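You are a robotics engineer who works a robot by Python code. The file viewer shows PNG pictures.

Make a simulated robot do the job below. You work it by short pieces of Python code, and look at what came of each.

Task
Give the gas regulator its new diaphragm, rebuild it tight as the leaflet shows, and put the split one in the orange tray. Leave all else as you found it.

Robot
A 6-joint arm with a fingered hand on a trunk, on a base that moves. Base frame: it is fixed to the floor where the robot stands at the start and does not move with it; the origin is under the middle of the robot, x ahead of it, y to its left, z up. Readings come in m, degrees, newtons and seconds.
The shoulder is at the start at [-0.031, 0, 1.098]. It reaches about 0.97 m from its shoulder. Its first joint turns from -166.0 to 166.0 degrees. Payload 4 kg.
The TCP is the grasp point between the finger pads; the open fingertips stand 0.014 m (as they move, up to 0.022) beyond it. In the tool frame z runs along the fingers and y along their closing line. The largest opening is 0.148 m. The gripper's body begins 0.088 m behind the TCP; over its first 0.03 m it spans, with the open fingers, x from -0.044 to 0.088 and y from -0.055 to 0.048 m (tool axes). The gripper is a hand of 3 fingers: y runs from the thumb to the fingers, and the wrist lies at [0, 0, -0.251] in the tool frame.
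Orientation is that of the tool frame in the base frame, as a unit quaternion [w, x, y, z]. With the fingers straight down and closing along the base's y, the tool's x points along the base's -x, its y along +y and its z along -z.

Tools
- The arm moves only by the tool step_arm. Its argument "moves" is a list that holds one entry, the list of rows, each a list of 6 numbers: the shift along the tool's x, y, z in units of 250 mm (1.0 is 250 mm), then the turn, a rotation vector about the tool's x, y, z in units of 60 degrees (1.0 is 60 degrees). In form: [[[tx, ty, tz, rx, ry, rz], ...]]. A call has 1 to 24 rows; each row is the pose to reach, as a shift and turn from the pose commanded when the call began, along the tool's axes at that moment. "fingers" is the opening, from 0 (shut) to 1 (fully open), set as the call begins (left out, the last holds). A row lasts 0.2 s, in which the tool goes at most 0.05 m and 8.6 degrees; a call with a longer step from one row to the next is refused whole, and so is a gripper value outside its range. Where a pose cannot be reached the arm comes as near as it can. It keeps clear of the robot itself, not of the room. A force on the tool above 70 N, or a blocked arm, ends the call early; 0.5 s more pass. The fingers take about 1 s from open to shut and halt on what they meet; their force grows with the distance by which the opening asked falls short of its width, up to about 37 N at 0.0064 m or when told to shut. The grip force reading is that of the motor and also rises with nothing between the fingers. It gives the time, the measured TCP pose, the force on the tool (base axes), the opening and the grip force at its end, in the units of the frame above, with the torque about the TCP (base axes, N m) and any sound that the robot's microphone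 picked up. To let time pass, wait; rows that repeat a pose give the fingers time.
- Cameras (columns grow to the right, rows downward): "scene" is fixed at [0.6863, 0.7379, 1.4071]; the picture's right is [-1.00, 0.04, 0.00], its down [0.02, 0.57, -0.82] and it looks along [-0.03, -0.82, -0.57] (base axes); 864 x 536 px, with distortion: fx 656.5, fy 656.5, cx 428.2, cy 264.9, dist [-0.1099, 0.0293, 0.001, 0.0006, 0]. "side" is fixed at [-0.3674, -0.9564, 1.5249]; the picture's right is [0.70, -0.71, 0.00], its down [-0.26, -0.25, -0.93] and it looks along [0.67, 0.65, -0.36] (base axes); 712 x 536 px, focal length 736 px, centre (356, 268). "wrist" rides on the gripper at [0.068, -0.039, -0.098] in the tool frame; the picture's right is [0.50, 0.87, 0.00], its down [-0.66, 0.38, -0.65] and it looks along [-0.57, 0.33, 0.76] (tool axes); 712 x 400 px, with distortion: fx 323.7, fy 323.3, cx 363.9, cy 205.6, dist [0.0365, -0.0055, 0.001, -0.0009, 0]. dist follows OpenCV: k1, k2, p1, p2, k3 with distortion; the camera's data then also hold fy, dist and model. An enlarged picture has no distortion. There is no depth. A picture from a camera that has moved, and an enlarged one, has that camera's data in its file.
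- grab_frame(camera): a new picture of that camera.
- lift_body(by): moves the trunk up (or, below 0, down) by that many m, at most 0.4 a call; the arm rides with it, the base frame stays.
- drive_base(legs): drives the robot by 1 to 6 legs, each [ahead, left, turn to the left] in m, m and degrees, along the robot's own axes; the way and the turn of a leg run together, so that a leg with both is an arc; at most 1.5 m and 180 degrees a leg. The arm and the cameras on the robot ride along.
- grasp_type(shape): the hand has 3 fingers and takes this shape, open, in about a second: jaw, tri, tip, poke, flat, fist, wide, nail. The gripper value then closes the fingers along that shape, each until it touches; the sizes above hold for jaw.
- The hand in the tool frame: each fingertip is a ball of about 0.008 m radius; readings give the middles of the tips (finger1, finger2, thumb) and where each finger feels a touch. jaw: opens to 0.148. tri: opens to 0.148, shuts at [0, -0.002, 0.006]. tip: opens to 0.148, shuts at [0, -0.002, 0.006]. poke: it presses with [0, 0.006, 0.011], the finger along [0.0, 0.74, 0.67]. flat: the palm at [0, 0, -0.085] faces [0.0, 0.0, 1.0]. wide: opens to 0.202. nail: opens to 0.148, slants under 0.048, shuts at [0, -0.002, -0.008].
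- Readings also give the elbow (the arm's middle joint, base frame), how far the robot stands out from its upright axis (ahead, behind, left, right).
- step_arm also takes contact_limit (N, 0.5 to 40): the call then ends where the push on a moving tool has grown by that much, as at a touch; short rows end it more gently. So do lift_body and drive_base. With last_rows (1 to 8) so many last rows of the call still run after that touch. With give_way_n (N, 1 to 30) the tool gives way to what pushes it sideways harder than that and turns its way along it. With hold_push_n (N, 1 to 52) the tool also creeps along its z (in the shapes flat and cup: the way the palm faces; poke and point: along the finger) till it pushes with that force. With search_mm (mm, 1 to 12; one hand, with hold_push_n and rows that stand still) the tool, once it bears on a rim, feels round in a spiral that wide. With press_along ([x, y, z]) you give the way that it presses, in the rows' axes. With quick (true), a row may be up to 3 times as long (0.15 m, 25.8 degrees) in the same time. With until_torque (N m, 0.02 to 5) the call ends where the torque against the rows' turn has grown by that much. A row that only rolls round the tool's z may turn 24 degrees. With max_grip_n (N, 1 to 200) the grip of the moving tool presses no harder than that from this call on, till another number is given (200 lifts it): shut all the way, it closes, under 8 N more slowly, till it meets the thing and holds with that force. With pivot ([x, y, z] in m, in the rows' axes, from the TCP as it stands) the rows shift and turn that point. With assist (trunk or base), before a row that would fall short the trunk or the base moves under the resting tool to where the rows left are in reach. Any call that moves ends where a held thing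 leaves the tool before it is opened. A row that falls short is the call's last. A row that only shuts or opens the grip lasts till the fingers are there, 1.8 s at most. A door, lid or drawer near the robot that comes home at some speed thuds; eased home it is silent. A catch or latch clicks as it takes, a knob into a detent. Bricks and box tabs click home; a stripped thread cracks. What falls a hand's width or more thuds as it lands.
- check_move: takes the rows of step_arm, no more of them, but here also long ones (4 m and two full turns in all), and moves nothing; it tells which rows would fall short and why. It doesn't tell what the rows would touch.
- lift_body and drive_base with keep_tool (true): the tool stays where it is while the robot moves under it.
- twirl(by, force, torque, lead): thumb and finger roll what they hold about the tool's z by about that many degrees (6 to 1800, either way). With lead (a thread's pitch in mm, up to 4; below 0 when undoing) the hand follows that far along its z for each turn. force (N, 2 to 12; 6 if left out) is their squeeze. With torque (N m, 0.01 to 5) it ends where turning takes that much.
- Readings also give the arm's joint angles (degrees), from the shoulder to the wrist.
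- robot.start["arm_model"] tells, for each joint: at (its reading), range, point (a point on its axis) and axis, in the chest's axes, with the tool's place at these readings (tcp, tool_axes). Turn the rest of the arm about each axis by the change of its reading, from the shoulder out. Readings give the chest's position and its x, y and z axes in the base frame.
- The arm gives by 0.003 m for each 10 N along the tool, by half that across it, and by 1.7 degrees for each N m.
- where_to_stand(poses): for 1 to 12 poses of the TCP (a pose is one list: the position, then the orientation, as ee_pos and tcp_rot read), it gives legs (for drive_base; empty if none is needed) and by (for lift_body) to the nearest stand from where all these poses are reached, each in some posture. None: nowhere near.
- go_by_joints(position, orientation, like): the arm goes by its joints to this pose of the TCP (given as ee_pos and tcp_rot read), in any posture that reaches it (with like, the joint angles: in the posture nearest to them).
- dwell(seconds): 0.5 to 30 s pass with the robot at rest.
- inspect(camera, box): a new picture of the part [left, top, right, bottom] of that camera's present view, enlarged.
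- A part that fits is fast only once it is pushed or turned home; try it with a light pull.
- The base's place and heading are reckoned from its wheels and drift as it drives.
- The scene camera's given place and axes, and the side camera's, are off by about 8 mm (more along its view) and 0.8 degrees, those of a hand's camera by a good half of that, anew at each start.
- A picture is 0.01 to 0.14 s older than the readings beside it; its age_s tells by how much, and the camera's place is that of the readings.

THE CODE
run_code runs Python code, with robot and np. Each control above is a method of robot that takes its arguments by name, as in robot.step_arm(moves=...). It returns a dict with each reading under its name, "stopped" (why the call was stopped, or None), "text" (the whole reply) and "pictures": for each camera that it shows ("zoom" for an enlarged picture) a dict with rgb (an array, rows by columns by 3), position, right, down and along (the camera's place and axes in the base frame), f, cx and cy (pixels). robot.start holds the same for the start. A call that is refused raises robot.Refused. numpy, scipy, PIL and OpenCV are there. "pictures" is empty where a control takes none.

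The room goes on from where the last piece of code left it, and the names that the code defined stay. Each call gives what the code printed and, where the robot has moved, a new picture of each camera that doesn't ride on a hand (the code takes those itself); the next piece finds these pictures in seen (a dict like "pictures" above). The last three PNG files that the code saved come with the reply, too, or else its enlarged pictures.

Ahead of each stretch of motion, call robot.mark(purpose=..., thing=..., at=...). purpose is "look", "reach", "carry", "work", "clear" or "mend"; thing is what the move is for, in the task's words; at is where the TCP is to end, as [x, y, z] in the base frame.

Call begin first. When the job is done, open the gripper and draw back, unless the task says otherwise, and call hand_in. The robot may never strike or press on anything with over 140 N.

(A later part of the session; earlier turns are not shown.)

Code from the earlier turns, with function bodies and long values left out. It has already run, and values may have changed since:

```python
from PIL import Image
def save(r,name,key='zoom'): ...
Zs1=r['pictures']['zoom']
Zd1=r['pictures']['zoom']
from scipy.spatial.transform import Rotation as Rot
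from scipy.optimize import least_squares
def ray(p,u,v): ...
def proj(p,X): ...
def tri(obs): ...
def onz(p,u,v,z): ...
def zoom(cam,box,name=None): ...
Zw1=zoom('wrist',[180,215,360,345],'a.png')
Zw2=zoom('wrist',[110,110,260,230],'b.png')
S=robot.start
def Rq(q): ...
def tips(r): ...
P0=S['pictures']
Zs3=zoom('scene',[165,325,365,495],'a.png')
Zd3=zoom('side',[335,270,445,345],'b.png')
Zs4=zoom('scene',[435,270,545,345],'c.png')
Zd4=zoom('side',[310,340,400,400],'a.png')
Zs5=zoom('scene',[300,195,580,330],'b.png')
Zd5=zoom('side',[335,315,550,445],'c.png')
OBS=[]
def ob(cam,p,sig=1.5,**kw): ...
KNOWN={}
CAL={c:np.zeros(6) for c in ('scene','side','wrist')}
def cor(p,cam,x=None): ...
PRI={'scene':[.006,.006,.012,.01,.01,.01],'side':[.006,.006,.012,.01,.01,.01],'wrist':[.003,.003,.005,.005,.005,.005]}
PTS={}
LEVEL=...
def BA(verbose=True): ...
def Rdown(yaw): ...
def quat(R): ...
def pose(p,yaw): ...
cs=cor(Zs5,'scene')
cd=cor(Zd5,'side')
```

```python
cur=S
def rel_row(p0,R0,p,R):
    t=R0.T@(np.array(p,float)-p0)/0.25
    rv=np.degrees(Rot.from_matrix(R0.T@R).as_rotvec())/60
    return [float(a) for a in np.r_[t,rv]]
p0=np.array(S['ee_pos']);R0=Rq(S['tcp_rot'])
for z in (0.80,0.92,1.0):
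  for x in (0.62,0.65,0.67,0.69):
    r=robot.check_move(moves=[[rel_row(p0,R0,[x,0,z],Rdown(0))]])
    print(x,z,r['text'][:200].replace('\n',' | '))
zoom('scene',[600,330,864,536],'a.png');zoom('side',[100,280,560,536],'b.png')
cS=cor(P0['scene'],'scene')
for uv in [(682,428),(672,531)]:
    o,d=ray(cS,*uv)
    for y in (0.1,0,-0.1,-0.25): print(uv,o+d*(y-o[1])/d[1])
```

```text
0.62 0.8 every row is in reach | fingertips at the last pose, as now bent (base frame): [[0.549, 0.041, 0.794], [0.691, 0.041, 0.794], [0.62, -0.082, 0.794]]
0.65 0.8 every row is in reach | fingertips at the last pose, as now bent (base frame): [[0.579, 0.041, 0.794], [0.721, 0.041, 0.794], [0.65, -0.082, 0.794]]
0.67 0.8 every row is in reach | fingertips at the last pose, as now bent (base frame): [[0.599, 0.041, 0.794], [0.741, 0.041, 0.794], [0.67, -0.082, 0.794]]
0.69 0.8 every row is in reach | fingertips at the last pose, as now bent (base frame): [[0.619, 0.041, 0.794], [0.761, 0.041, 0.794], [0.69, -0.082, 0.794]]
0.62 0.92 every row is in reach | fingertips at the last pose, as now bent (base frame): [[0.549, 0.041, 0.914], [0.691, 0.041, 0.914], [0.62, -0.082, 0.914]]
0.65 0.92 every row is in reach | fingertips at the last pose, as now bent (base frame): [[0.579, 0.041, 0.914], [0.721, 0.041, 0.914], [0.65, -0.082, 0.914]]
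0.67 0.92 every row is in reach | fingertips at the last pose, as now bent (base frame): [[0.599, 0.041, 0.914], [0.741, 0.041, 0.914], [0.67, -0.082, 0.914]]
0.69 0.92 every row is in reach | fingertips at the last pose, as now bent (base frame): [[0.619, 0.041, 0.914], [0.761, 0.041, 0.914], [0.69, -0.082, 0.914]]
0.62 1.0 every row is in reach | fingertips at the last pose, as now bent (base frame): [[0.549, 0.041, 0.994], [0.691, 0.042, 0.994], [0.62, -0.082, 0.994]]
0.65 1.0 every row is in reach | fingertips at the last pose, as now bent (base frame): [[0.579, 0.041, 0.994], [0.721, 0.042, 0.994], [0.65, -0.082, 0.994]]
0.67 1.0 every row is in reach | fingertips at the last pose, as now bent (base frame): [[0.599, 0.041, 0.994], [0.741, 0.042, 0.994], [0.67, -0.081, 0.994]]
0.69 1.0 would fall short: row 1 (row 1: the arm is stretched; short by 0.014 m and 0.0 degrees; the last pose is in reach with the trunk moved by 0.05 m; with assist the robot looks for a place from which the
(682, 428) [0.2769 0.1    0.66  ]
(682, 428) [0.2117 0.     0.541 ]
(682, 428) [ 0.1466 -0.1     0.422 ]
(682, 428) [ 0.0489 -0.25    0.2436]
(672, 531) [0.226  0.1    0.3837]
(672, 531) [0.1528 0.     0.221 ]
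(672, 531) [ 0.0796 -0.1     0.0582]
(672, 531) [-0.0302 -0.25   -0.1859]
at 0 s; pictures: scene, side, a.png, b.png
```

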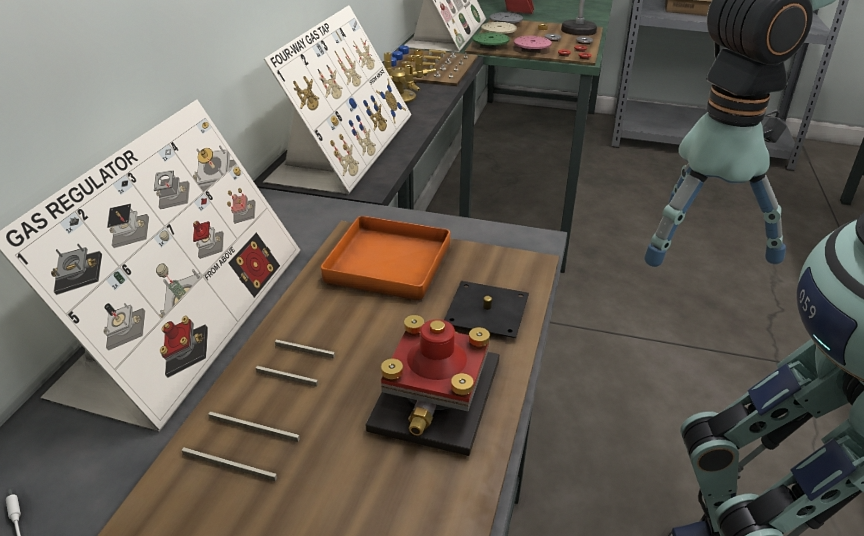

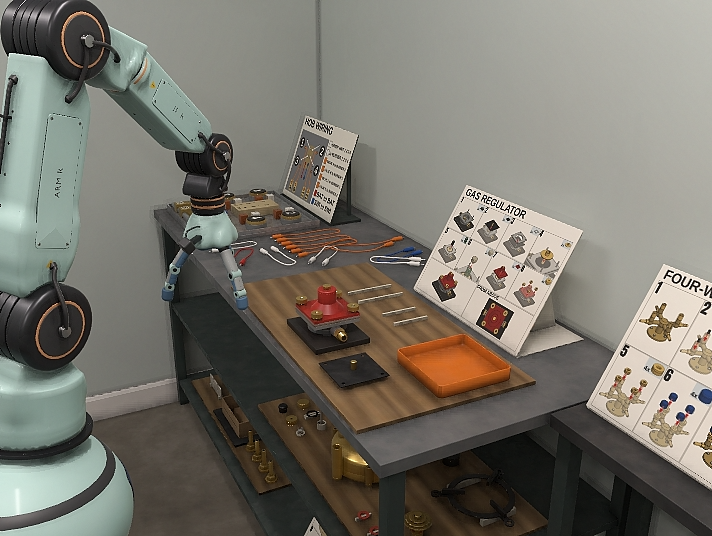

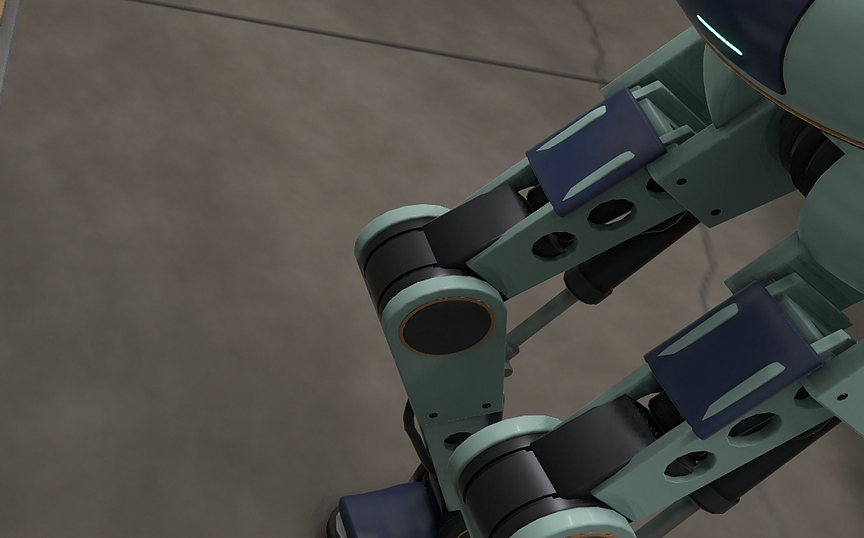

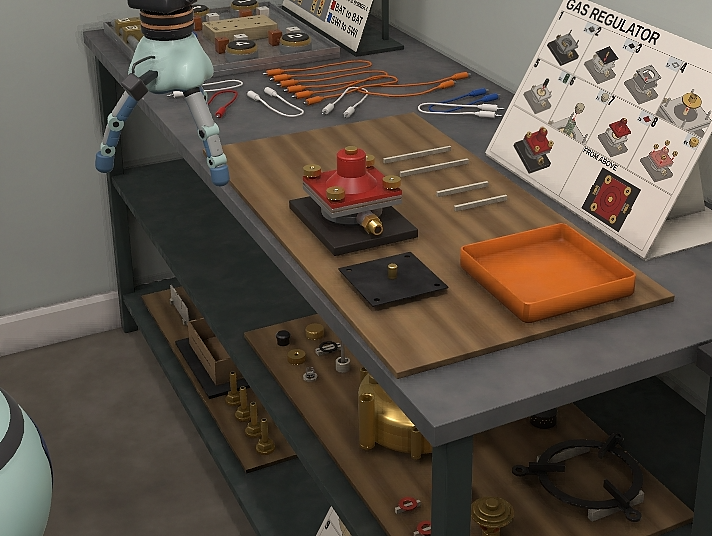

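```python
def show(r,extra=''):
    global cur
    cur=r
    R=Rq(r['tcp_rot']);yaw=np.degrees(np.arctan2(-R[0,1],R[1,1]));tilt=np.degrees(np.arccos(np.clip(-R[2,2],-1,1)))
    print(f"t={r['time']} p={r['ee_pos']} yaw={yaw:.1f} tilt={tilt:.1f} F={r['wrist_force']} T={r['torque']} w={r['width']} g={r['grip_force']} stop={r['stopped']}",extra)
    for k in r:
        if k not in ('stopped','text','time','ee_pos','tcp_rot','wrist_force','torque','width','grip_force','shape','fingertips','joint angles','elbow','trunk travel left (down, up)','robot x, y, heading','stands out','chest position','chest axes','pictures'): print('   ',k,':',r[k])
    return r
robot.mark(purpose='reach',thing='gas regulator',at=[0.60,0.22,1.006])
r=robot.drive_base(legs=[[0.211,0.279,-19.4]]);show(r);print(r['text'])
w=robot.grab_frame(camera='wrist');save(w,'a.png','wrist');W1=w['pictures']['wrist']
```

```text
t=2.9 p=[0.5956, 0.2186, 1.0048] yaw=-19.6 tilt=0.2 F=[0.6, 0.8, -0.7] T=[-0.01, 0.0, 0.01] w=0.148 g=0.2 stop=None 
time: 2.9
ee_pos: [0.5956, 0.2186, 1.0048]
tcp_rot: [0.001, 0.17, 0.985, -0.001]
wrist_force: [0.6, 0.8, -0.7]
torque: [-0.01, 0.0, 0.01]
width: 0.148
grip_force: 0.2
shape: jaw
fingertips: [[0.0713, 0.0411, 0.0057], [-0.0704, 0.0412, 0.0065], [0.0, -0.0821, 0.0064]]
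joint angles: [-16.3, 0.3, 0.0, 123.7, -3.4, 47.5, -71.6]
elbow: [0.3157, 0.2239, 1.4621]
trunk travel left (down, up): [-0.25, 0.067]
robot x, y, heading: [0.2479, 0.2406, -19.5]
stands out: [0.414, 0.293, 0.35, 0.26]
chest position: [0.1945, 0.2581, 1.1033]
chest axes: [[0.9308, -0.3313, -0.1544], [0.3352, 0.9422, -0.0008], [0.1457, -0.051, 0.988]]
at 3 s; pictures: scene, side, a.png
```

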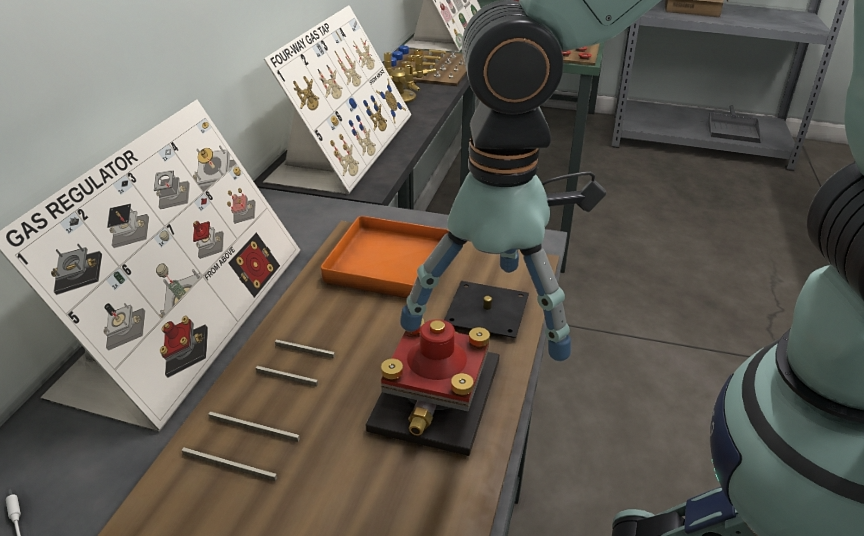

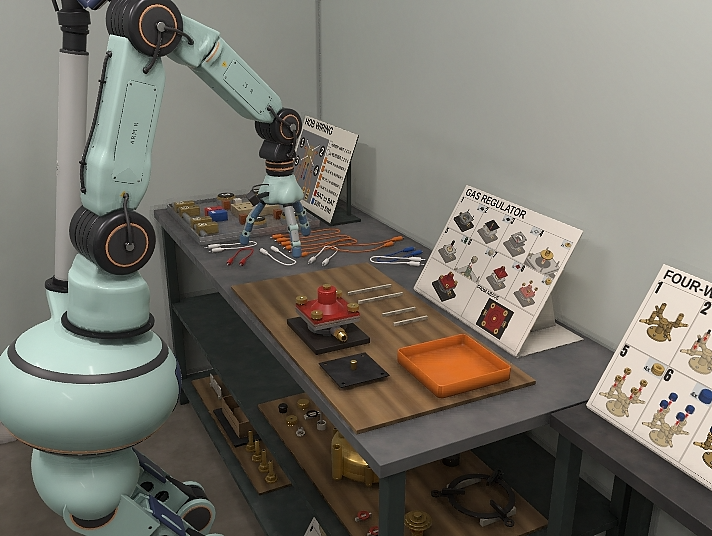

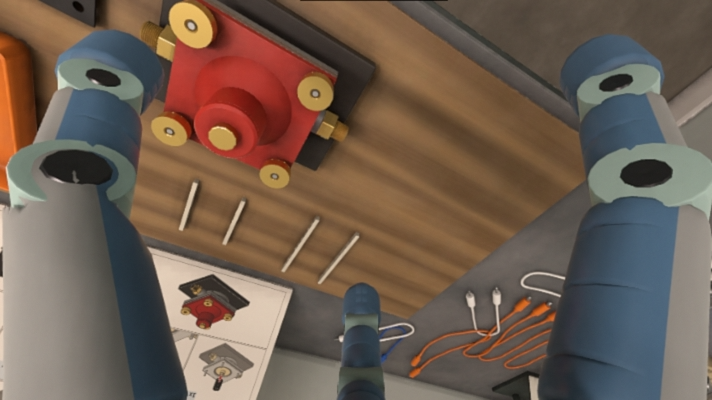

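```python
Zw3=zoom('wrist',[130,0,370,200],'a.png')
Zw4=zoom('wrist',[160,165,380,295],'b.png')
Zs6=zoom('scene',[385,215,590,375],'c.png')
print(proj(cor(Zw3,'wrist'),[PTS[k] for k in ('n1','n2','n3','n4','top')]))
print(proj(cor(Zw4,'wrist'),[PTS[k] for k in ('a1','a2','b1','b2','d1','d2','e1','e2')]))
print(proj(cor(Zs6,'scene'),tips(cur)))
```

```text
[[412.3252 357.9198]
 [495.7734 193.8993]
 [252.9574  64.3624]
 [207.2774 270.2264]
 [311.6677 285.1048]]
[[633.0277 219.7492]
 [515.7832 363.7017]
 [510.8848 171.198 ]
 [405.9844 327.244 ]
 [286.1923 115.3844]
 [229.3548 244.888 ]
 [143.8466  60.5044]
 [101.1849 201.5993]]
[[678.5591 441.8081]
 [195.2274 346.5453]
 [511.8094 159.0485]]
at 3 s; pictures: a.png, b.png, c.png
```

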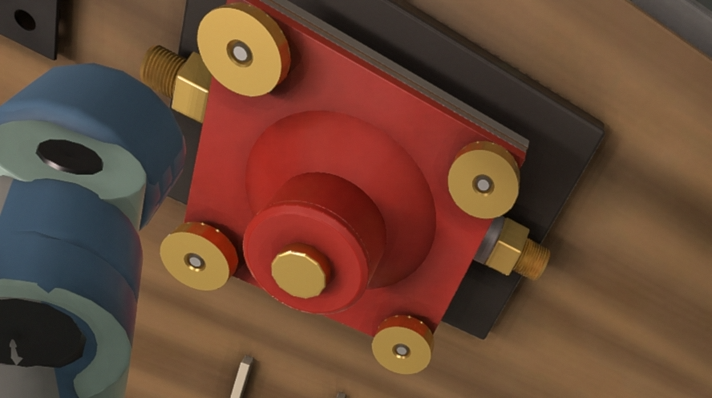

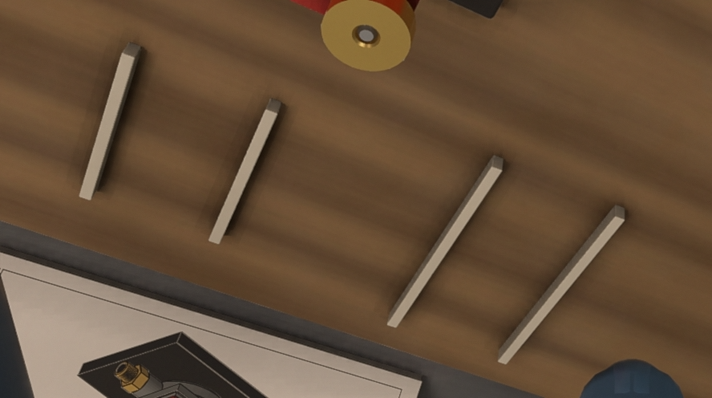

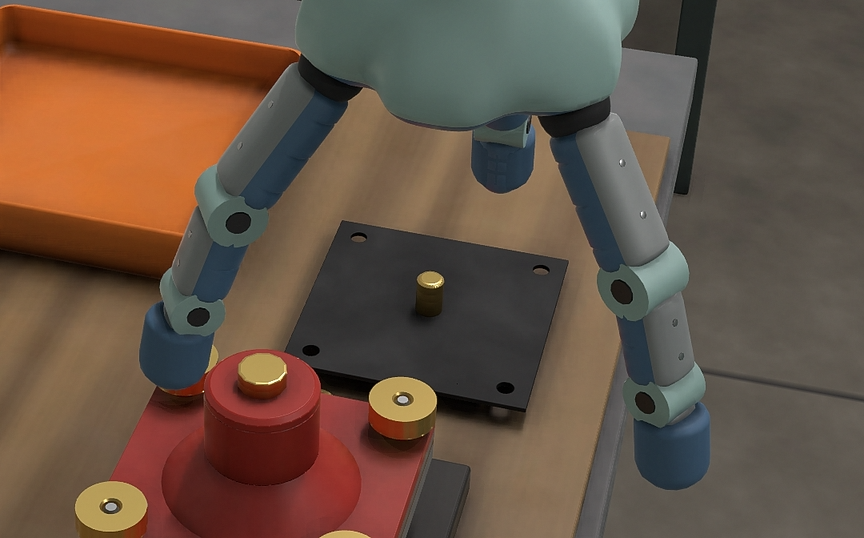

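```python
OBS[:]=[o for o in OBS if o[1]!='wrist']
ob('wrist',Zw3,n1=(402,351),n2=(484,184),n3=(240,52),n4=(195,261),top=(298,274))
ob('wrist',Zw4,2,n1=(366,36),a1=(619,218),a2=(502,363),b1=(496,168),b2=(392,326),d1=(273,111),d2=(214,242),e1=(131,55),e2=(85,198))
KNOWN['hc0']=np.array(cur['ee_pos'])+Rq(cur['tcp_rot'])@np.array([0,0,0.004])
print(proj(cor(Zs6,'scene'),tips(cur)).mean(0),proj(cor(Zs6,'scene'),tips(cur).mean(0)))
PRI['scene']=[.008,.008,.012,.012,.012,.012];PRI['side']=[.012,.012,.014,.012,.012,.012]
BA()
```

```text
[461.8653 315.8006] [[460.1565 307.3195]]
B1 [ 0.4191 -0.1805  0.7858] [4.336  4.6783 5.373 ]
B2 [ 0.7952 -0.3116  0.7858] [5.5609 5.5065 5.378 ]
a1 [0.8358 0.2558 0.7944] [5.0394 3.5195 5.2957]
a2 [0.9525 0.2151 0.7945] [5.8973 3.6811 5.302 ]
b1 [0.8157 0.1994 0.7944] [4.9116 3.4154 5.292 ]
b2 [0.9323 0.1586 0.7944] [5.7455 3.6219 5.2976]
c2 [0.5276 0.0352 0.7967] [3.8329 3.3871 5.1824]
c3 [ 0.4918 -0.0666  0.7968] [3.9742 3.8444 5.1924]
c4 [ 0.5933 -0.1021  0.7967] [4.1874 4.0146 5.1953]
d1 [0.801  0.1075 0.7945] [4.8361 3.4356 5.2442]
d2 [0.8855 0.0777 0.7945] [5.4115 3.6279 5.2478]
e1 [0.7828 0.0549 0.7945] [4.7542 3.5333 5.2408]
e2 [0.8668 0.0249 0.7945] [5.3092 3.7406 5.2444]
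h1 [ 0.6154 -0.0073  0.7968] [4.0791 3.5583 5.1854]
h2 [0.5342 0.0214 0.7969] [3.8605 3.4356 5.1826]
h3 [ 0.5055 -0.0598  0.7969] [3.9686 3.8044 5.191 ]
h4 [ 0.5866 -0.0883  0.7968] [4.1443 3.9395 5.1932]
n1 [0.7013 0.1588 0.8669] [4.1784 3.1665 4.7999]
n2 [0.6199 0.1878 0.8668] [3.8371 3.0993 4.8007]
n3 [0.5911 0.1066 0.8669] [3.8017 3.1794 4.7992]
n4 [0.6721 0.0778 0.8668] [4.0989 3.293  4.7988]
pin [ 0.5606 -0.0333  0.8147] [3.9732 3.659  5.0861]
top [0.6459 0.1321 0.9056] [3.9248 3.1299 4.6129]
rms 0.2876816409168631 []
scene [-0.236  -9.6811  7.1328] [-0.0876  0.3338  0.1057]
side [-8.4305  3.4421 -5.5805] [-0.1167  0.151  -0.0372]
wrist [0.7684 0.1611 2.677 ] [ 0.1346  0.1604 -0.1778]
at 3 s; pictures: none, as the robot has not moved
```

```python
from scipy.spatial.transform import Slerp
def yaw_of(r=None):
    R=Rq((r or cur)['tcp_rot']);return float(np.degrees(np.arctan2(-R[0,1],R[1,1])))
def plan(wps,v=0.035,w=7.5,blend=0.02,ease=True):
    """wps: list of (pos, yaw or R). Smooth rows from the present pose."""
    p0=np.array(cur['ee_pos'],float);R0=Rq(cur['tcp_rot'])
    P=[p0];Rs=[R0]
    for p,y in wps:
        P.append(np.array(p,float));Rs.append(Rs[-1] if y is None else (Rdown(y) if np.isscalar(y) else y))
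    # dense samples
    D=[P[0]];Q=[Rot.from_matrix(Rs[0])];T=[0.]
    for i in range(len(P)-1):
        ra,rb=Rot.from_matrix(Rs[i]),Rot.from_matrix(Rs[i+1]);rv=(ra.inv()*rb).as_rotvec()
        dur=max(np.linalg.norm(P[i+1]-P[i])/v,np.degrees(np.linalg.norm(rv))/w,1e-3)
        n=max(2,int(dur*20))
        for k in range(1,n+1):
            s=k/n;D.append(P[i]+(P[i+1]-P[i])*s);Q.append(ra*Rot.from_rotvec(rv*s));T.append(T[-1]+dur/n)
    D=np.array(D);T=np.array(T);tot=T[-1]
    f=lambda t:np.array([np.interp(t,T,D[:,j]) for j in range(3)])
    sl=Slerp(T,Rot.concatenate(Q))
    # time law with soft ends
    if ease and tot>1.5:
        n=int(np.ceil(tot+1.0));st=np.ones(n);st[0]=0.55;st[-1]=0.45
    else:
        n=max(1,int(np.ceil(tot)));st=np.ones(n)
    ts=np.cumsum(st)/st.sum()*tot
    rows=[]
    for t in ts:
        h=min(blend/v,t,tot-t) if len(wps)>1 else 0
        p=np.mean([f(t+a*h) for a in np.linspace(-1,1,9)],0)
        rows.append(rel_row(p0,R0,p,sl(min(t,tot)).as_matrix()))
    return rows
def go(wps,v=0.035,w=7.5,blend=0.02,hold=0,**kw):
    if not isinstance(wps,list): wps=[wps]
    rows=plan(wps,v,w,blend);rows+= [rows[-1]]*hold
    assert len(rows)<=24,len(rows)
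    return show(robot.step_arm(moves=[rows],**kw))
def wpic(name='w.png'):
    w=robot.grab_frame(camera='wrist');save(w,name,'wrist');return w['pictures']['wrist']
robot.mark(purpose='reach',thing='nut',at=[0.620,0.188,0.868])
show(robot.grasp_type(shape='tip'))
go(([0.620,0.188,0.93],-34.5),v=0.02,fingers=0.04/0.148)
print(cur['fingertips'],cur['joint angles'])
W2=wpic('a.png')
Zs7=zoom('scene',[380,250,560,420],'b.png');Zd7=zoom('side',[250,215,380,335],'c.png')
```

```text
t=3.8 p=[0.5954, 0.2173, 1.0059] yaw=-19.6 tilt=0.1 F=[0.1, -0.3, 0.5] T=[0.01, -0.04, 0.03] w=0.148 g=0.1 stop=None 
t=5.4 p=[0.6179, 0.1886, 0.9303] yaw=-34.6 tilt=0.1 F=[0.4, 0.5, 0.5] T=[0.02, 0.01, 0.01] w=0.0574 g=0.0 stop=None 
    joints allow a turn about the tool's z of : [230.0, -110.0]
[[0.0281, 0.0168, 0.0062], [-0.0286, 0.0158, 0.0053], [-0.0002, -0.0424, 0.0058]] [-11.9, 11.6, 0.0, 123.3, -3.3, 36.5, -60.6]
at 6 s; pictures: scene, side, a.png, b.png, c.png
```

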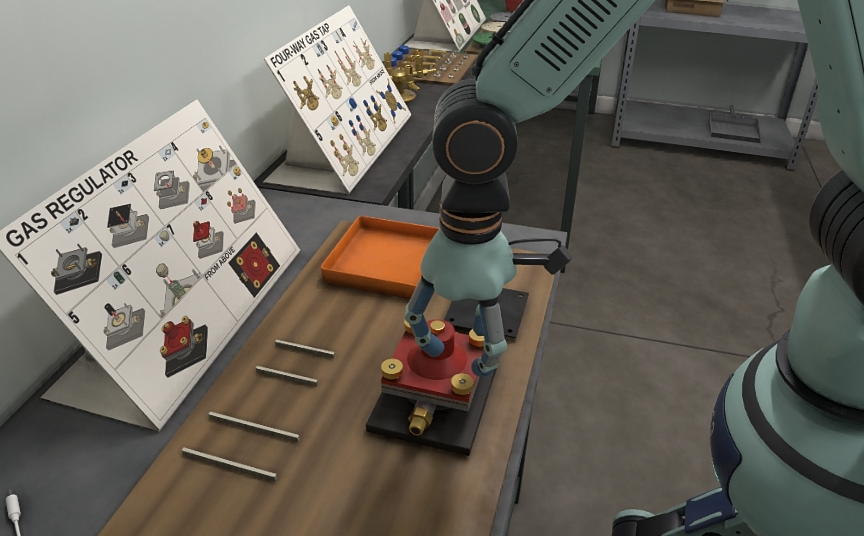

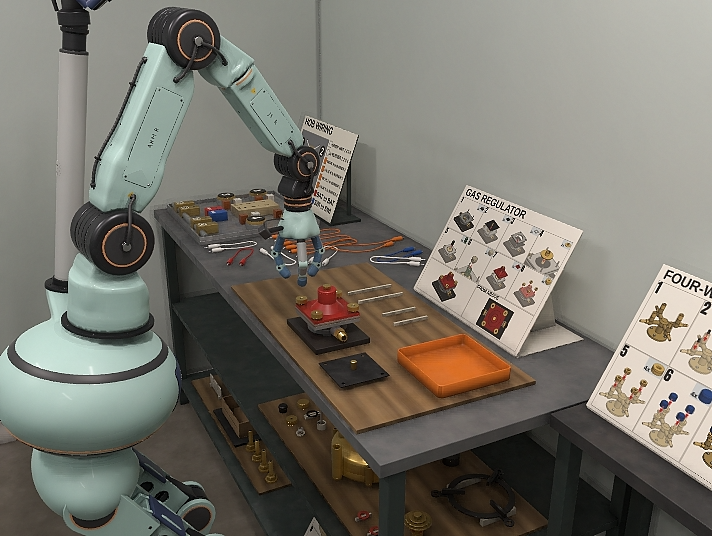

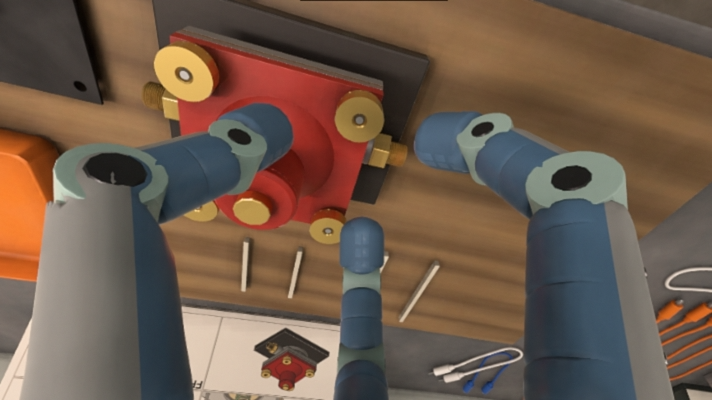

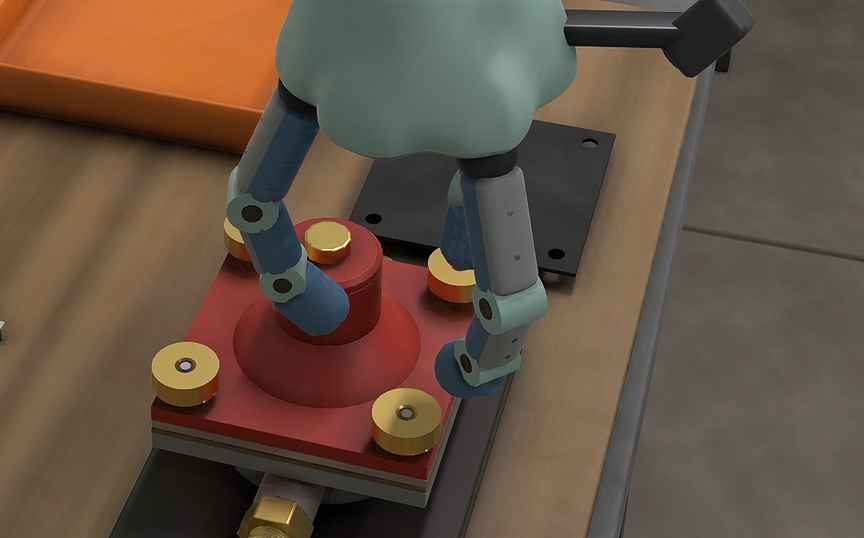

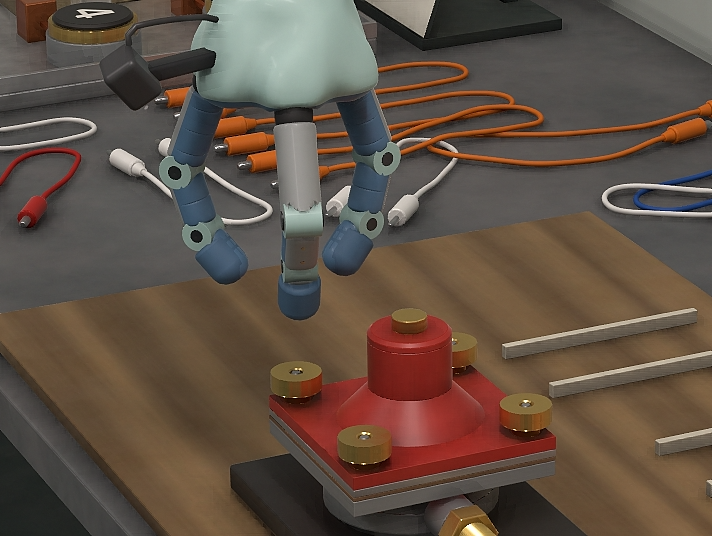

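```python
print(cur['text'])
r=robot.grab_frame(camera='wrist');print(r.keys(),r['pictures']['wrist']['position'],W2['position'])
save(r,'b.png','wrist')
print(robot.check_move(moves=[[[0,0,0,0,0,0]]])['text'])
Zw5=zoom('wrist',[140,20,440,260],'a.png');print(Zw5['position'])
print(proj(cor(Zw5,'wrist'),[PTS[k] for k in ('n1','n2','n3','n4','top')]))
```

```text
time: 5.4
ee_pos: [0.6179, 0.1886, 0.9303]
tcp_rot: [0.0, 0.297, 0.955, -0.001]
wrist_force: [0.4, 0.5, 0.5]
torque: [0.02, 0.01, 0.01]
width: 0.0574
grip_force: 0.0
shape: tip
fingertips: [[0.0281, 0.0168, 0.0062], [-0.0286, 0.0158, 0.0053], [-0.0002, -0.0424, 0.0058]]
joint angles: [-11.9, 11.6, 0.0, 123.3, -3.3, 36.5, -60.6]
elbow: [0.3874, 0.2135, 1.4392]
joints allow a turn about the tool's z of: [230.0, -110.0]
trunk travel left (down, up): [-0.25, 0.067]
robot x, y, heading: [0.2475, 0.2403, -19.5]
stands out: [0.432, 0.293, 0.349, 0.26]
chest position: [0.1927, 0.2574, 1.1031]
chest axes: [[0.931, -0.3308, -0.1541], [0.3348, 0.9423, 0.0], [0.1452, -0.0516, 0.988]]
dict_keys(['stopped', 'text', 'taken', 'pictures']) [0.5404 0.1958 1.0272] [0.5404 0.1958 1.0273]
every row is in reach
fingertips at the last pose, as now bent (base frame): [[0.608, 0.215, 0.924], [0.649, 0.187, 0.924], [0.602, 0.161, 0.924]]
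[0.5404 0.1958 1.0272]
[[416.2591 352.2417]
 [469.2576 167.0709]
 [181.3072  94.0355]
 [199.3652 309.8771]
 [288.94   319.3377]]
at 6 s; pictures: scene, side, b.png, a.png
```

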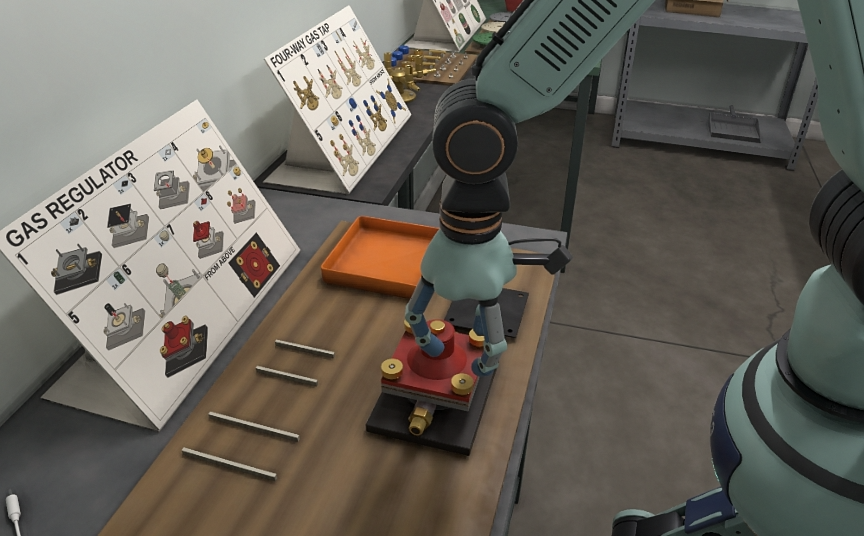

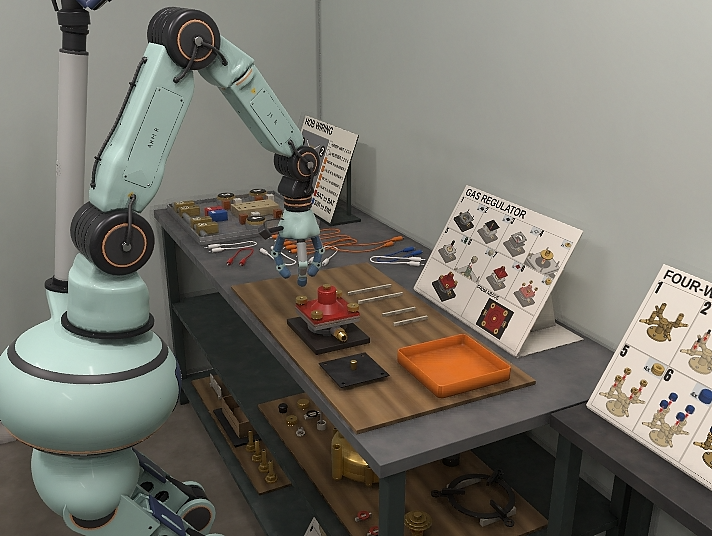

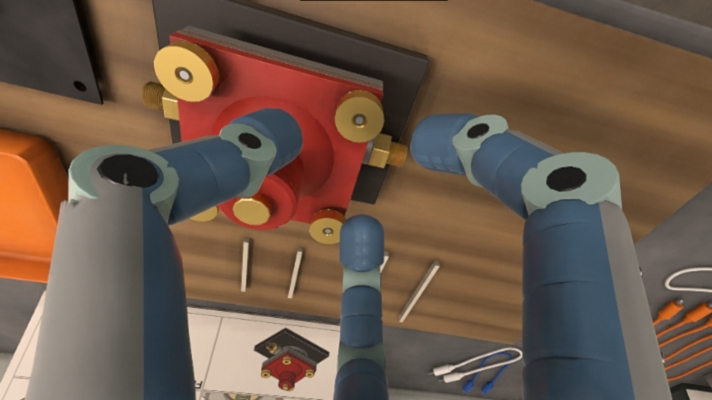

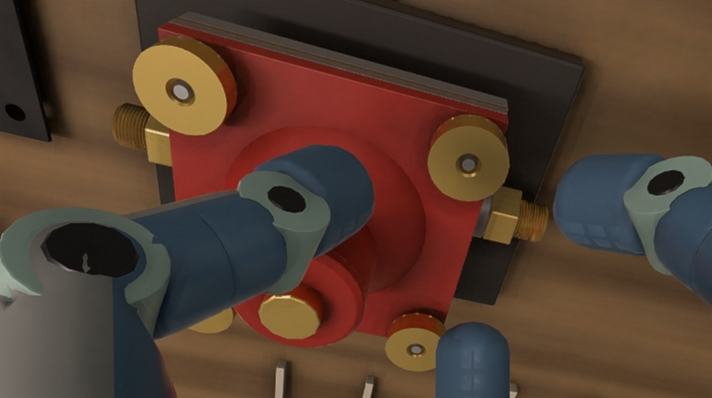

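```python
ob('wrist',Zw5,n1=(416,350),n2=(469,165),n3=(181,92),top=(289,317))
BA(False)
for k in ('n1','n2','n3','n4','top','pin','a1','B1'): print(k,PTS[k])
def zat(p,u,v,xy):
    o,d=ray(p,u,v);t=((np.array(xy)-o[:2])@d[:2])/(d[:2]@d[:2]);X=o+t*d;return X[2],np.linalg.norm(X[:2]-xy)
C=np.mean([PTS[k] for k in ('n1','n2','n3','n4')],0);print('C',C)
en=(PTS['n1']-PTS['n2']+PTS['n4']-PTS['n3'])/2;et=(PTS['n1']-PTS['n4']+PTS['n2']-PTS['n3'])/2
print(np.linalg.norm(en),np.linalg.norm(et),np.degrees(np.arctan2(en[1],en[0])),np.degrees(np.arctan2(et[1],et[0]))-90)
en/=np.linalg.norm(en);et/=np.linalg.norm(et)
k3=(C-0.054*en-0.054*et)[:2];k2=(C-0.054*en+0.054*et)[:2]
cd=cor(Zd1,'side');cs=cor(Zs1,'scene')
for v in (297,315,324,330,351): print('side',v,zat(cd,258,v,k3))
for u,v in ((573,366),(572,381),(571,391),(571,397),(570,416)): print('scene',v,zat(cs,u,v,k2))
print('nut dia',np.linalg.norm(onz(cs,498,291,0.867)-onz(cs,590,291,0.867)),'neck',np.linalg.norm(onz(cs,370,85,0.897)-onz(cs,512,85,0.897)))
e=onz(cs,543,321,PTS['n2'][2]);print('nut bottom',zat(cs,543,348,e[:2]))
print('base top',tri([(cs,148,470),(cd,85,279)]),tri([(cs,695,181),(cd,268,474)]))
Image.fromarray(Zd1['rgb'][200:380,130:370]).resize((960,720),Image.LANCZOS).save('a.png')
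```

```text
rms 0.2845530972282413 []
scene [-0.4303 -7.9975  4.5586] [-0.08    0.3462  0.0877]
side [-8.5944  4.4411 -8.099 ] [-0.0997  0.1238 -0.0265]
wrist [2.4357 0.2603 2.7188] [ 0.1856  0.1986 -0.1301]
n1 [0.7015 0.1604 0.8657]
n2 [0.6199 0.1895 0.8657]
n3 [0.5909 0.108  0.8658]
n4 [0.6722 0.0792 0.8657]
top [0.6459 0.1336 0.9046]
pin [ 0.5604 -0.0323  0.8135]
a1 [0.8362 0.2578 0.7931]
B1 [ 0.4185 -0.1799  0.7844]
C [0.6461 0.1343 0.8657]
0.08642062640674414 0.0864149127507663 -19.544644677831375 -19.705284057390003
side 297 (np.float64(0.8499130375049387), np.float64(0.00027263442887523893))
side 315 (np.float64(0.843186807580146), np.float64(0.0001441125916357077))
side 324 (np.float64(0.8398159341458893), np.float64(7.970334881386368e-05))
side 330 (np.float64(0.8375658036033893), np.float64(3.670876392225512e-05))
side 351 (np.float64(0.8296721369363103), np.float64(0.00011412041688298328))
scene 366 (np.float64(0.8506946069017532), np.float64(0.0011044474314027075))
scene 381 (np.float64(0.8446427913779324), np.float64(0.0010540721152488385))
scene 391 (np.float64(0.8405674997511279), np.float64(0.0009261652201926405))
scene 397 (np.float64(0.8381277004816676), np.float64(0.001018671658147924))
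scene 416 (np.float64(0.8303125871775136), np.float64(0.001029497797068519))
nut dia 0.025920867303125338 neck 0.04140862149271276
nut bottom (np.float64(0.8550246332154459), np.float64(0.0003402480878123455))
base top (array([0.6856, 0.2423, 0.8065]), [0.0578, 0.0578]) (array([0.5568, 0.0753, 0.8   ]), [0.0002, 0.0002])
at 6 s; pictures: a.png
```

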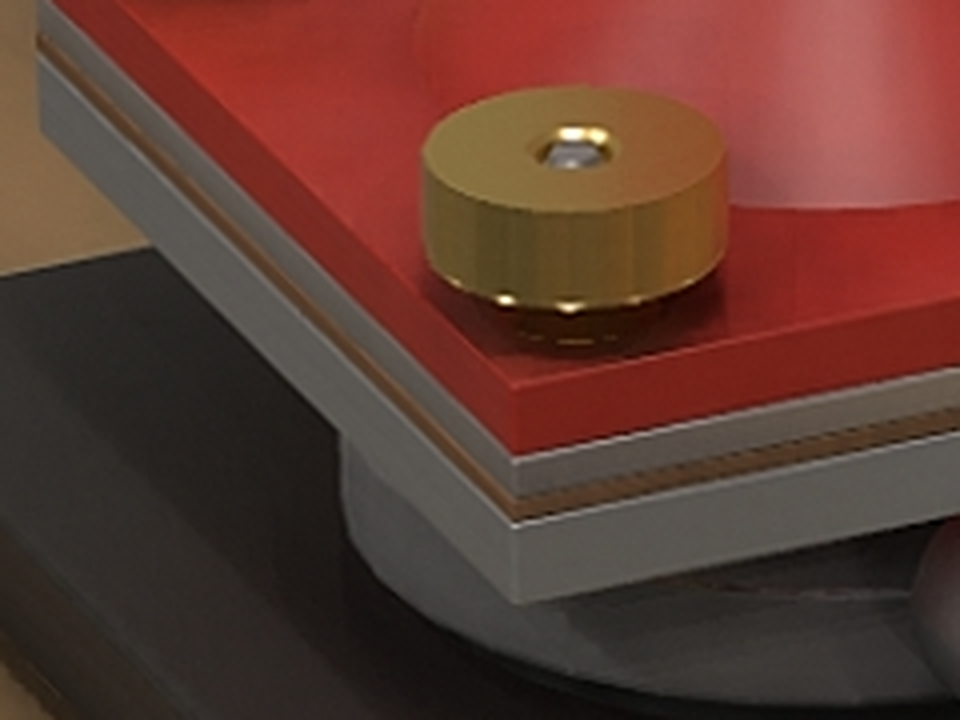

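```python
go(([0.6199,0.1895,0.869],-34.5),v=0.012,contact_limit=5,fingers=0.04/0.148)
print(cur['fingertips'])
W3=wpic('a.png')
Zs8=zoom('scene',[400,320,530,420],'b.png');Zd8=zoom('side',[265,255,365,335],'c.png')
```

```text
t=8.8 p=[0.6213, 0.1897, 0.8698] yaw=-34.6 tilt=0.1 F=[-0.4, -0.1, 0.7] T=[-0.04, 0.04, -0.05] w=0.0392 g=0.1 stop=stopped in row 7: the force on the tool changed by as much as was asked; the commanded pose now lies on the row's line, as far along as the tool got 
    touch : [None, [-0.0242, 0.0114, 0.0148], [0.0021, -0.0303, 0.0152]]
    joints allow a turn about the tool's z of : [230.0, -110.0]
    stopped in row 7 : the force on the tool changed by as much as was asked; the commanded pose now lies on the row's line, as far along as the tool got
[[0.0248, 0.0137, 0.0068], [-0.0241, 0.0135, 0.0056], [-0.0003, -0.0275, 0.0063]]
at 9 s; pictures: scene, side, a.png, b.png, c.png
```

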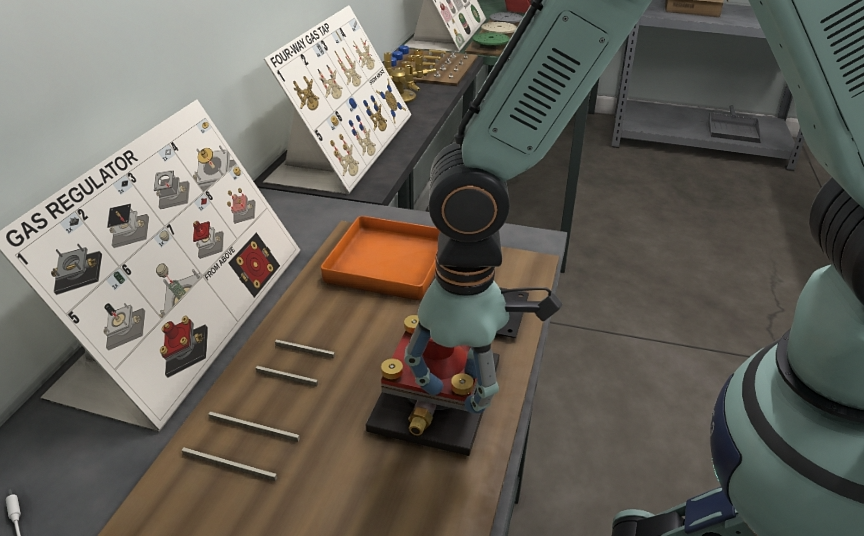

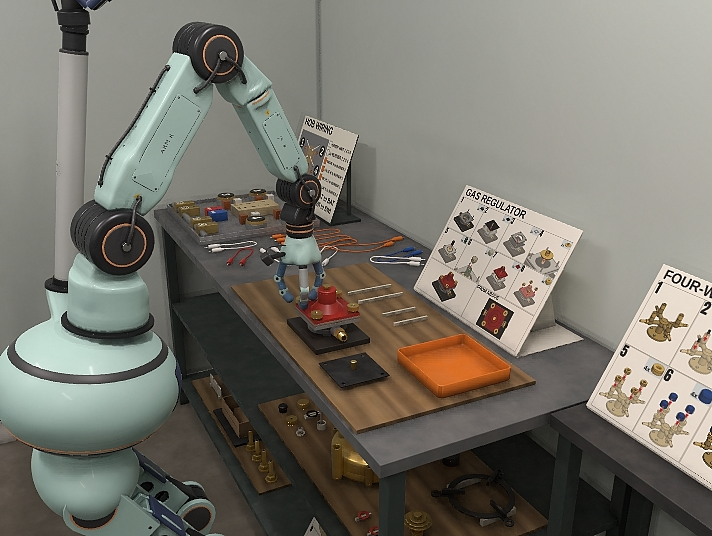

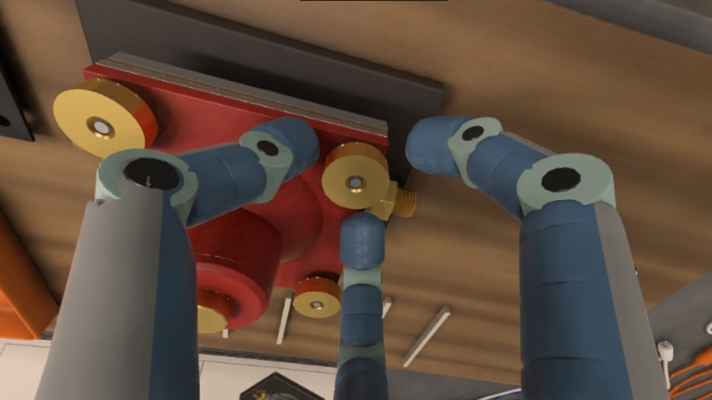

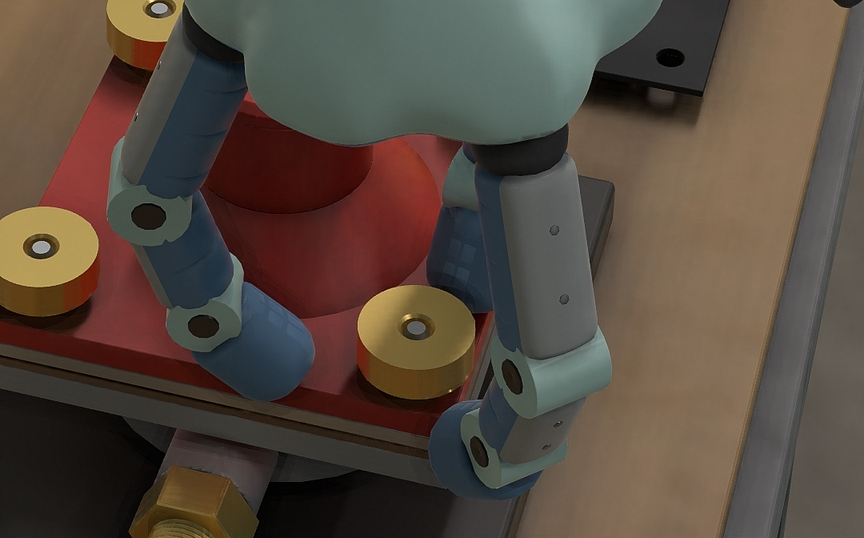

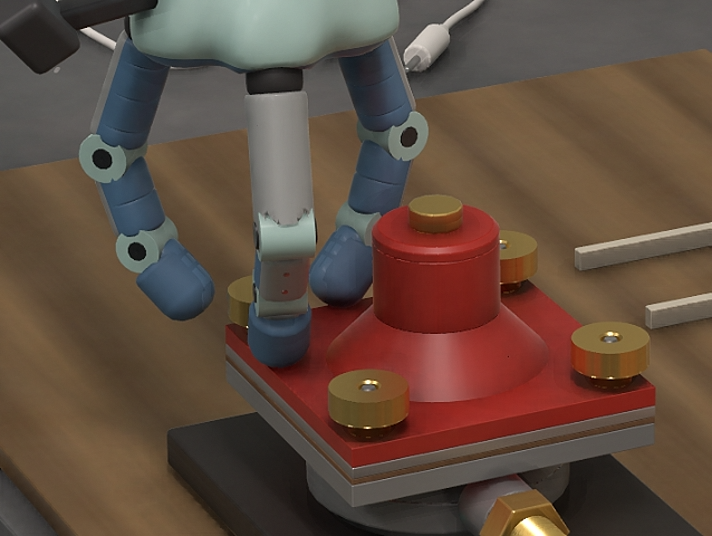

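```python
Zw6=zoom('wrist',[40,60,440,340],'a.png')
Zw7=zoom('wrist',[280,120,430,240],'b.png')
print(proj(cor(Zw6,'wrist'),[PTS[k] for k in ('n1','n2','n3','n4','top')]))
print(proj(cor(Zw7,'wrist'),[PTS[k] for k in ('n2',)]))
print(Zw7['position'],np.array(cur['ee_pos'])+Rq(cur['tcp_rot'])@[0.068,-0.039,-0.098])
```

```text
[[451.2993 343.9154]
 [505.7692 169.4472]
 [152.4798  91.8014]
 [211.0416 306.7754]
 [288.3317 360.0212]]
[[352.0997 196.6497]]
[0.5443 0.1969 0.9685] [0.5432 0.1963 0.9678]
at 9 s; pictures: a.png, b.png
```

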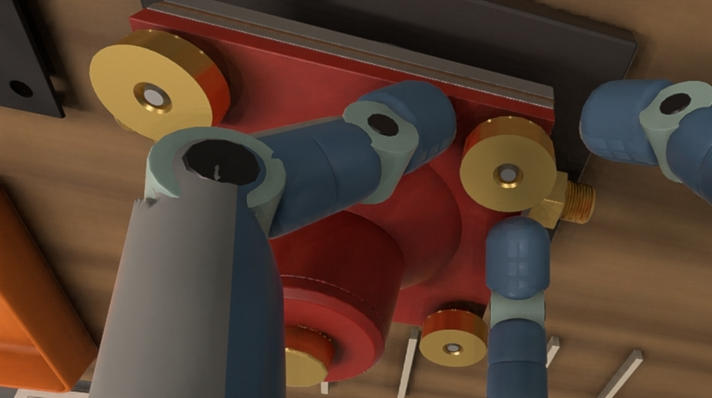

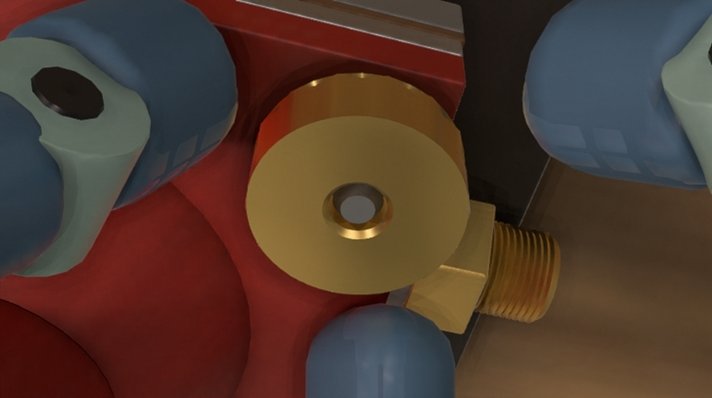

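```python
ob('wrist',Zw6,n1=(452,348),n2=(508,174),n3=(153,97))
ob('wrist',Zw7,2,n2=(357,209))
EXTRA=[lambda P:(P['n2'][2]-0.8700)/0.0006]
import inspect as _i
def BA(verbose=True):
    names=sorted({o[0] for o in OBS if o[0] not in KNOWN and sum(q[0]==o[0] for q in OBS)>1})
    X0=[PTS[n] if n in PTS else tri([(cor(o[2],o[1]),o[3],o[4]) for o in OBS if o[0]==n])[0] for n in names]
    cams=list(CAL)
    use=[o for o in OBS if o[0] in names or o[0] in KNOWN]
    def res(x):
        c={k:x[6*i:6*i+6] for i,k in enumerate(cams)}
        P={n:x[18+3*i:21+3*i] for i,n in enumerate(names)};P.update(KNOWN)
        out=[];cache={}
        for n,cam,p,u,v,s in use:
            key=(cam,p['f'],p['cx'],p['cy'],tuple(p['position']))
            if key not in cache: cache[key]=cor(p,cam,c[cam])
            out+=list((proj(cache[key],P[n])[0]-(u,v))/s)
        for k in cams: out+=list(c[k]/PRI[k])
        for L in LEVEL:
            z=np.array([P[n][2] for n in L if n in P])
            if len(z)>1: out+=list((z-z.mean())/0.0003)
        for f in EXTRA: out+=list(np.atleast_1d(f(P)))
        return np.array(out)
    s=least_squares(res,np.concatenate([CAL[k] for k in cams]+X0),x_scale=0.01,loss='soft_l1',f_scale=2)
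    for i,k in enumerate(cams): CAL[k]=s.x[6*i:6*i+6]
    Cv=np.linalg.inv(s.jac.T@s.jac);sd=np.sqrt(np.diag(Cv))
    for i,n in enumerate(names):
        PTS[n]=s.x[18+3*i:21+3*i]
        if verbose is True or (verbose and n in verbose): print(n,PTS[n],np.round(sd[18+3*i:21+3*i]*1000,1))
    r=res(s.x)
    print('rms',np.sqrt(np.mean(r[:2*len(use)]**2)),[(use[i][0],use[i][1],np.round(r[2*i:2*i+2],1)) for i in range(len(use)) if np.hypot(*r[2*i:2*i+2])>2.5],[np.round(f(PTS),1) for f in EXTRA])
    for k in cams: print(k,CAL[k][:3]*1000,np.degrees(CAL[k][3:]))
KEY=('n1','n2','n3','n4','top','pin','a1','B1')
BA(KEY)
```

```text
B1 [ 0.4193 -0.176   0.7888] [2.6 3.1 1.5]
a1 [0.8342 0.258  0.7983] [2.4 2.3 1.1]
n1 [0.7001 0.1611 0.87  ] [1.8 1.8 0.7]
n2 [0.6192 0.1899 0.87  ] [1.6 1.7 0.6]
n3 [0.5905 0.1094 0.87  ] [1.6 1.8 0.7]
n4 [0.671  0.0807 0.8699] [1.8 1.9 0.7]
pin [ 0.5602 -0.0297  0.8178] [1.9 2.2 0.9]
top [0.6447 0.1344 0.9083] [1.7 1.8 0.8]
rms 0.3881400845374326 [] [np.float64(-0.0)]
scene [  1.4193 -11.7836   7.0947] [-0.1955  0.3002  0.1537]
side [-12.1559   3.8214   3.5539] [-0.0035  0.182  -0.0453]
wrist [1.9789 0.6682 1.1269] [-0.0603  0.3232 -0.0754]
at 9 s; pictures: none, as the robot has not moved
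```

```python
def circ(r=None):
    r=r or cur;T=np.array(r['fingertips']);A=np.c_[2*T[:,:2],np.ones(3)];s=np.linalg.solve(A,(T[:,:2]**2).sum(1))
    c=s[:2];rad=np.sqrt(s[2]+c@c);Wc=np.array(r['ee_pos'])+Rq(r['tcp_rot'])@np.r_[c,T[:,2].mean()]
    print('circle tool',c*1000,'r',round(rad*1000,1),'base',Wc);return Wc
go(([0.6192,0.1899,0.872],-34.5),hold=2,fingers=0,max_grip_n=5)
print(cur['fingertips']);circ()
Zw8=zoom('wrist',[280,120,430,240],'b.png')
```

```text
t=9.9 p=[0.6207, 0.1902, 0.8737] yaw=-34.7 tilt=0.4 F=[0.0, 0.5, 0.5] T=[-0.01, -0.04, -0.02] w=0.0212 g=4.8 stop=None 
    mean force : [-0.49, -0.56, 0.5]
    touch : [[0.0083, 0.0044, 0.0068], [-0.0108, 0.0051, 0.0068], [-0.0006, -0.0162, 0.0067]]
    joints allow a turn about the tool's z of : [230.0, -110.0]
[[0.014, 0.0081, 0.0066], [-0.0155, 0.0085, 0.0066], [0.0002, -0.0233, 0.0074]]
circle tool [-0.9178 -4.0762] r 19.3 base [0.6192 0.1864 0.8668]
at 10 s; pictures: scene, side, b.png
```

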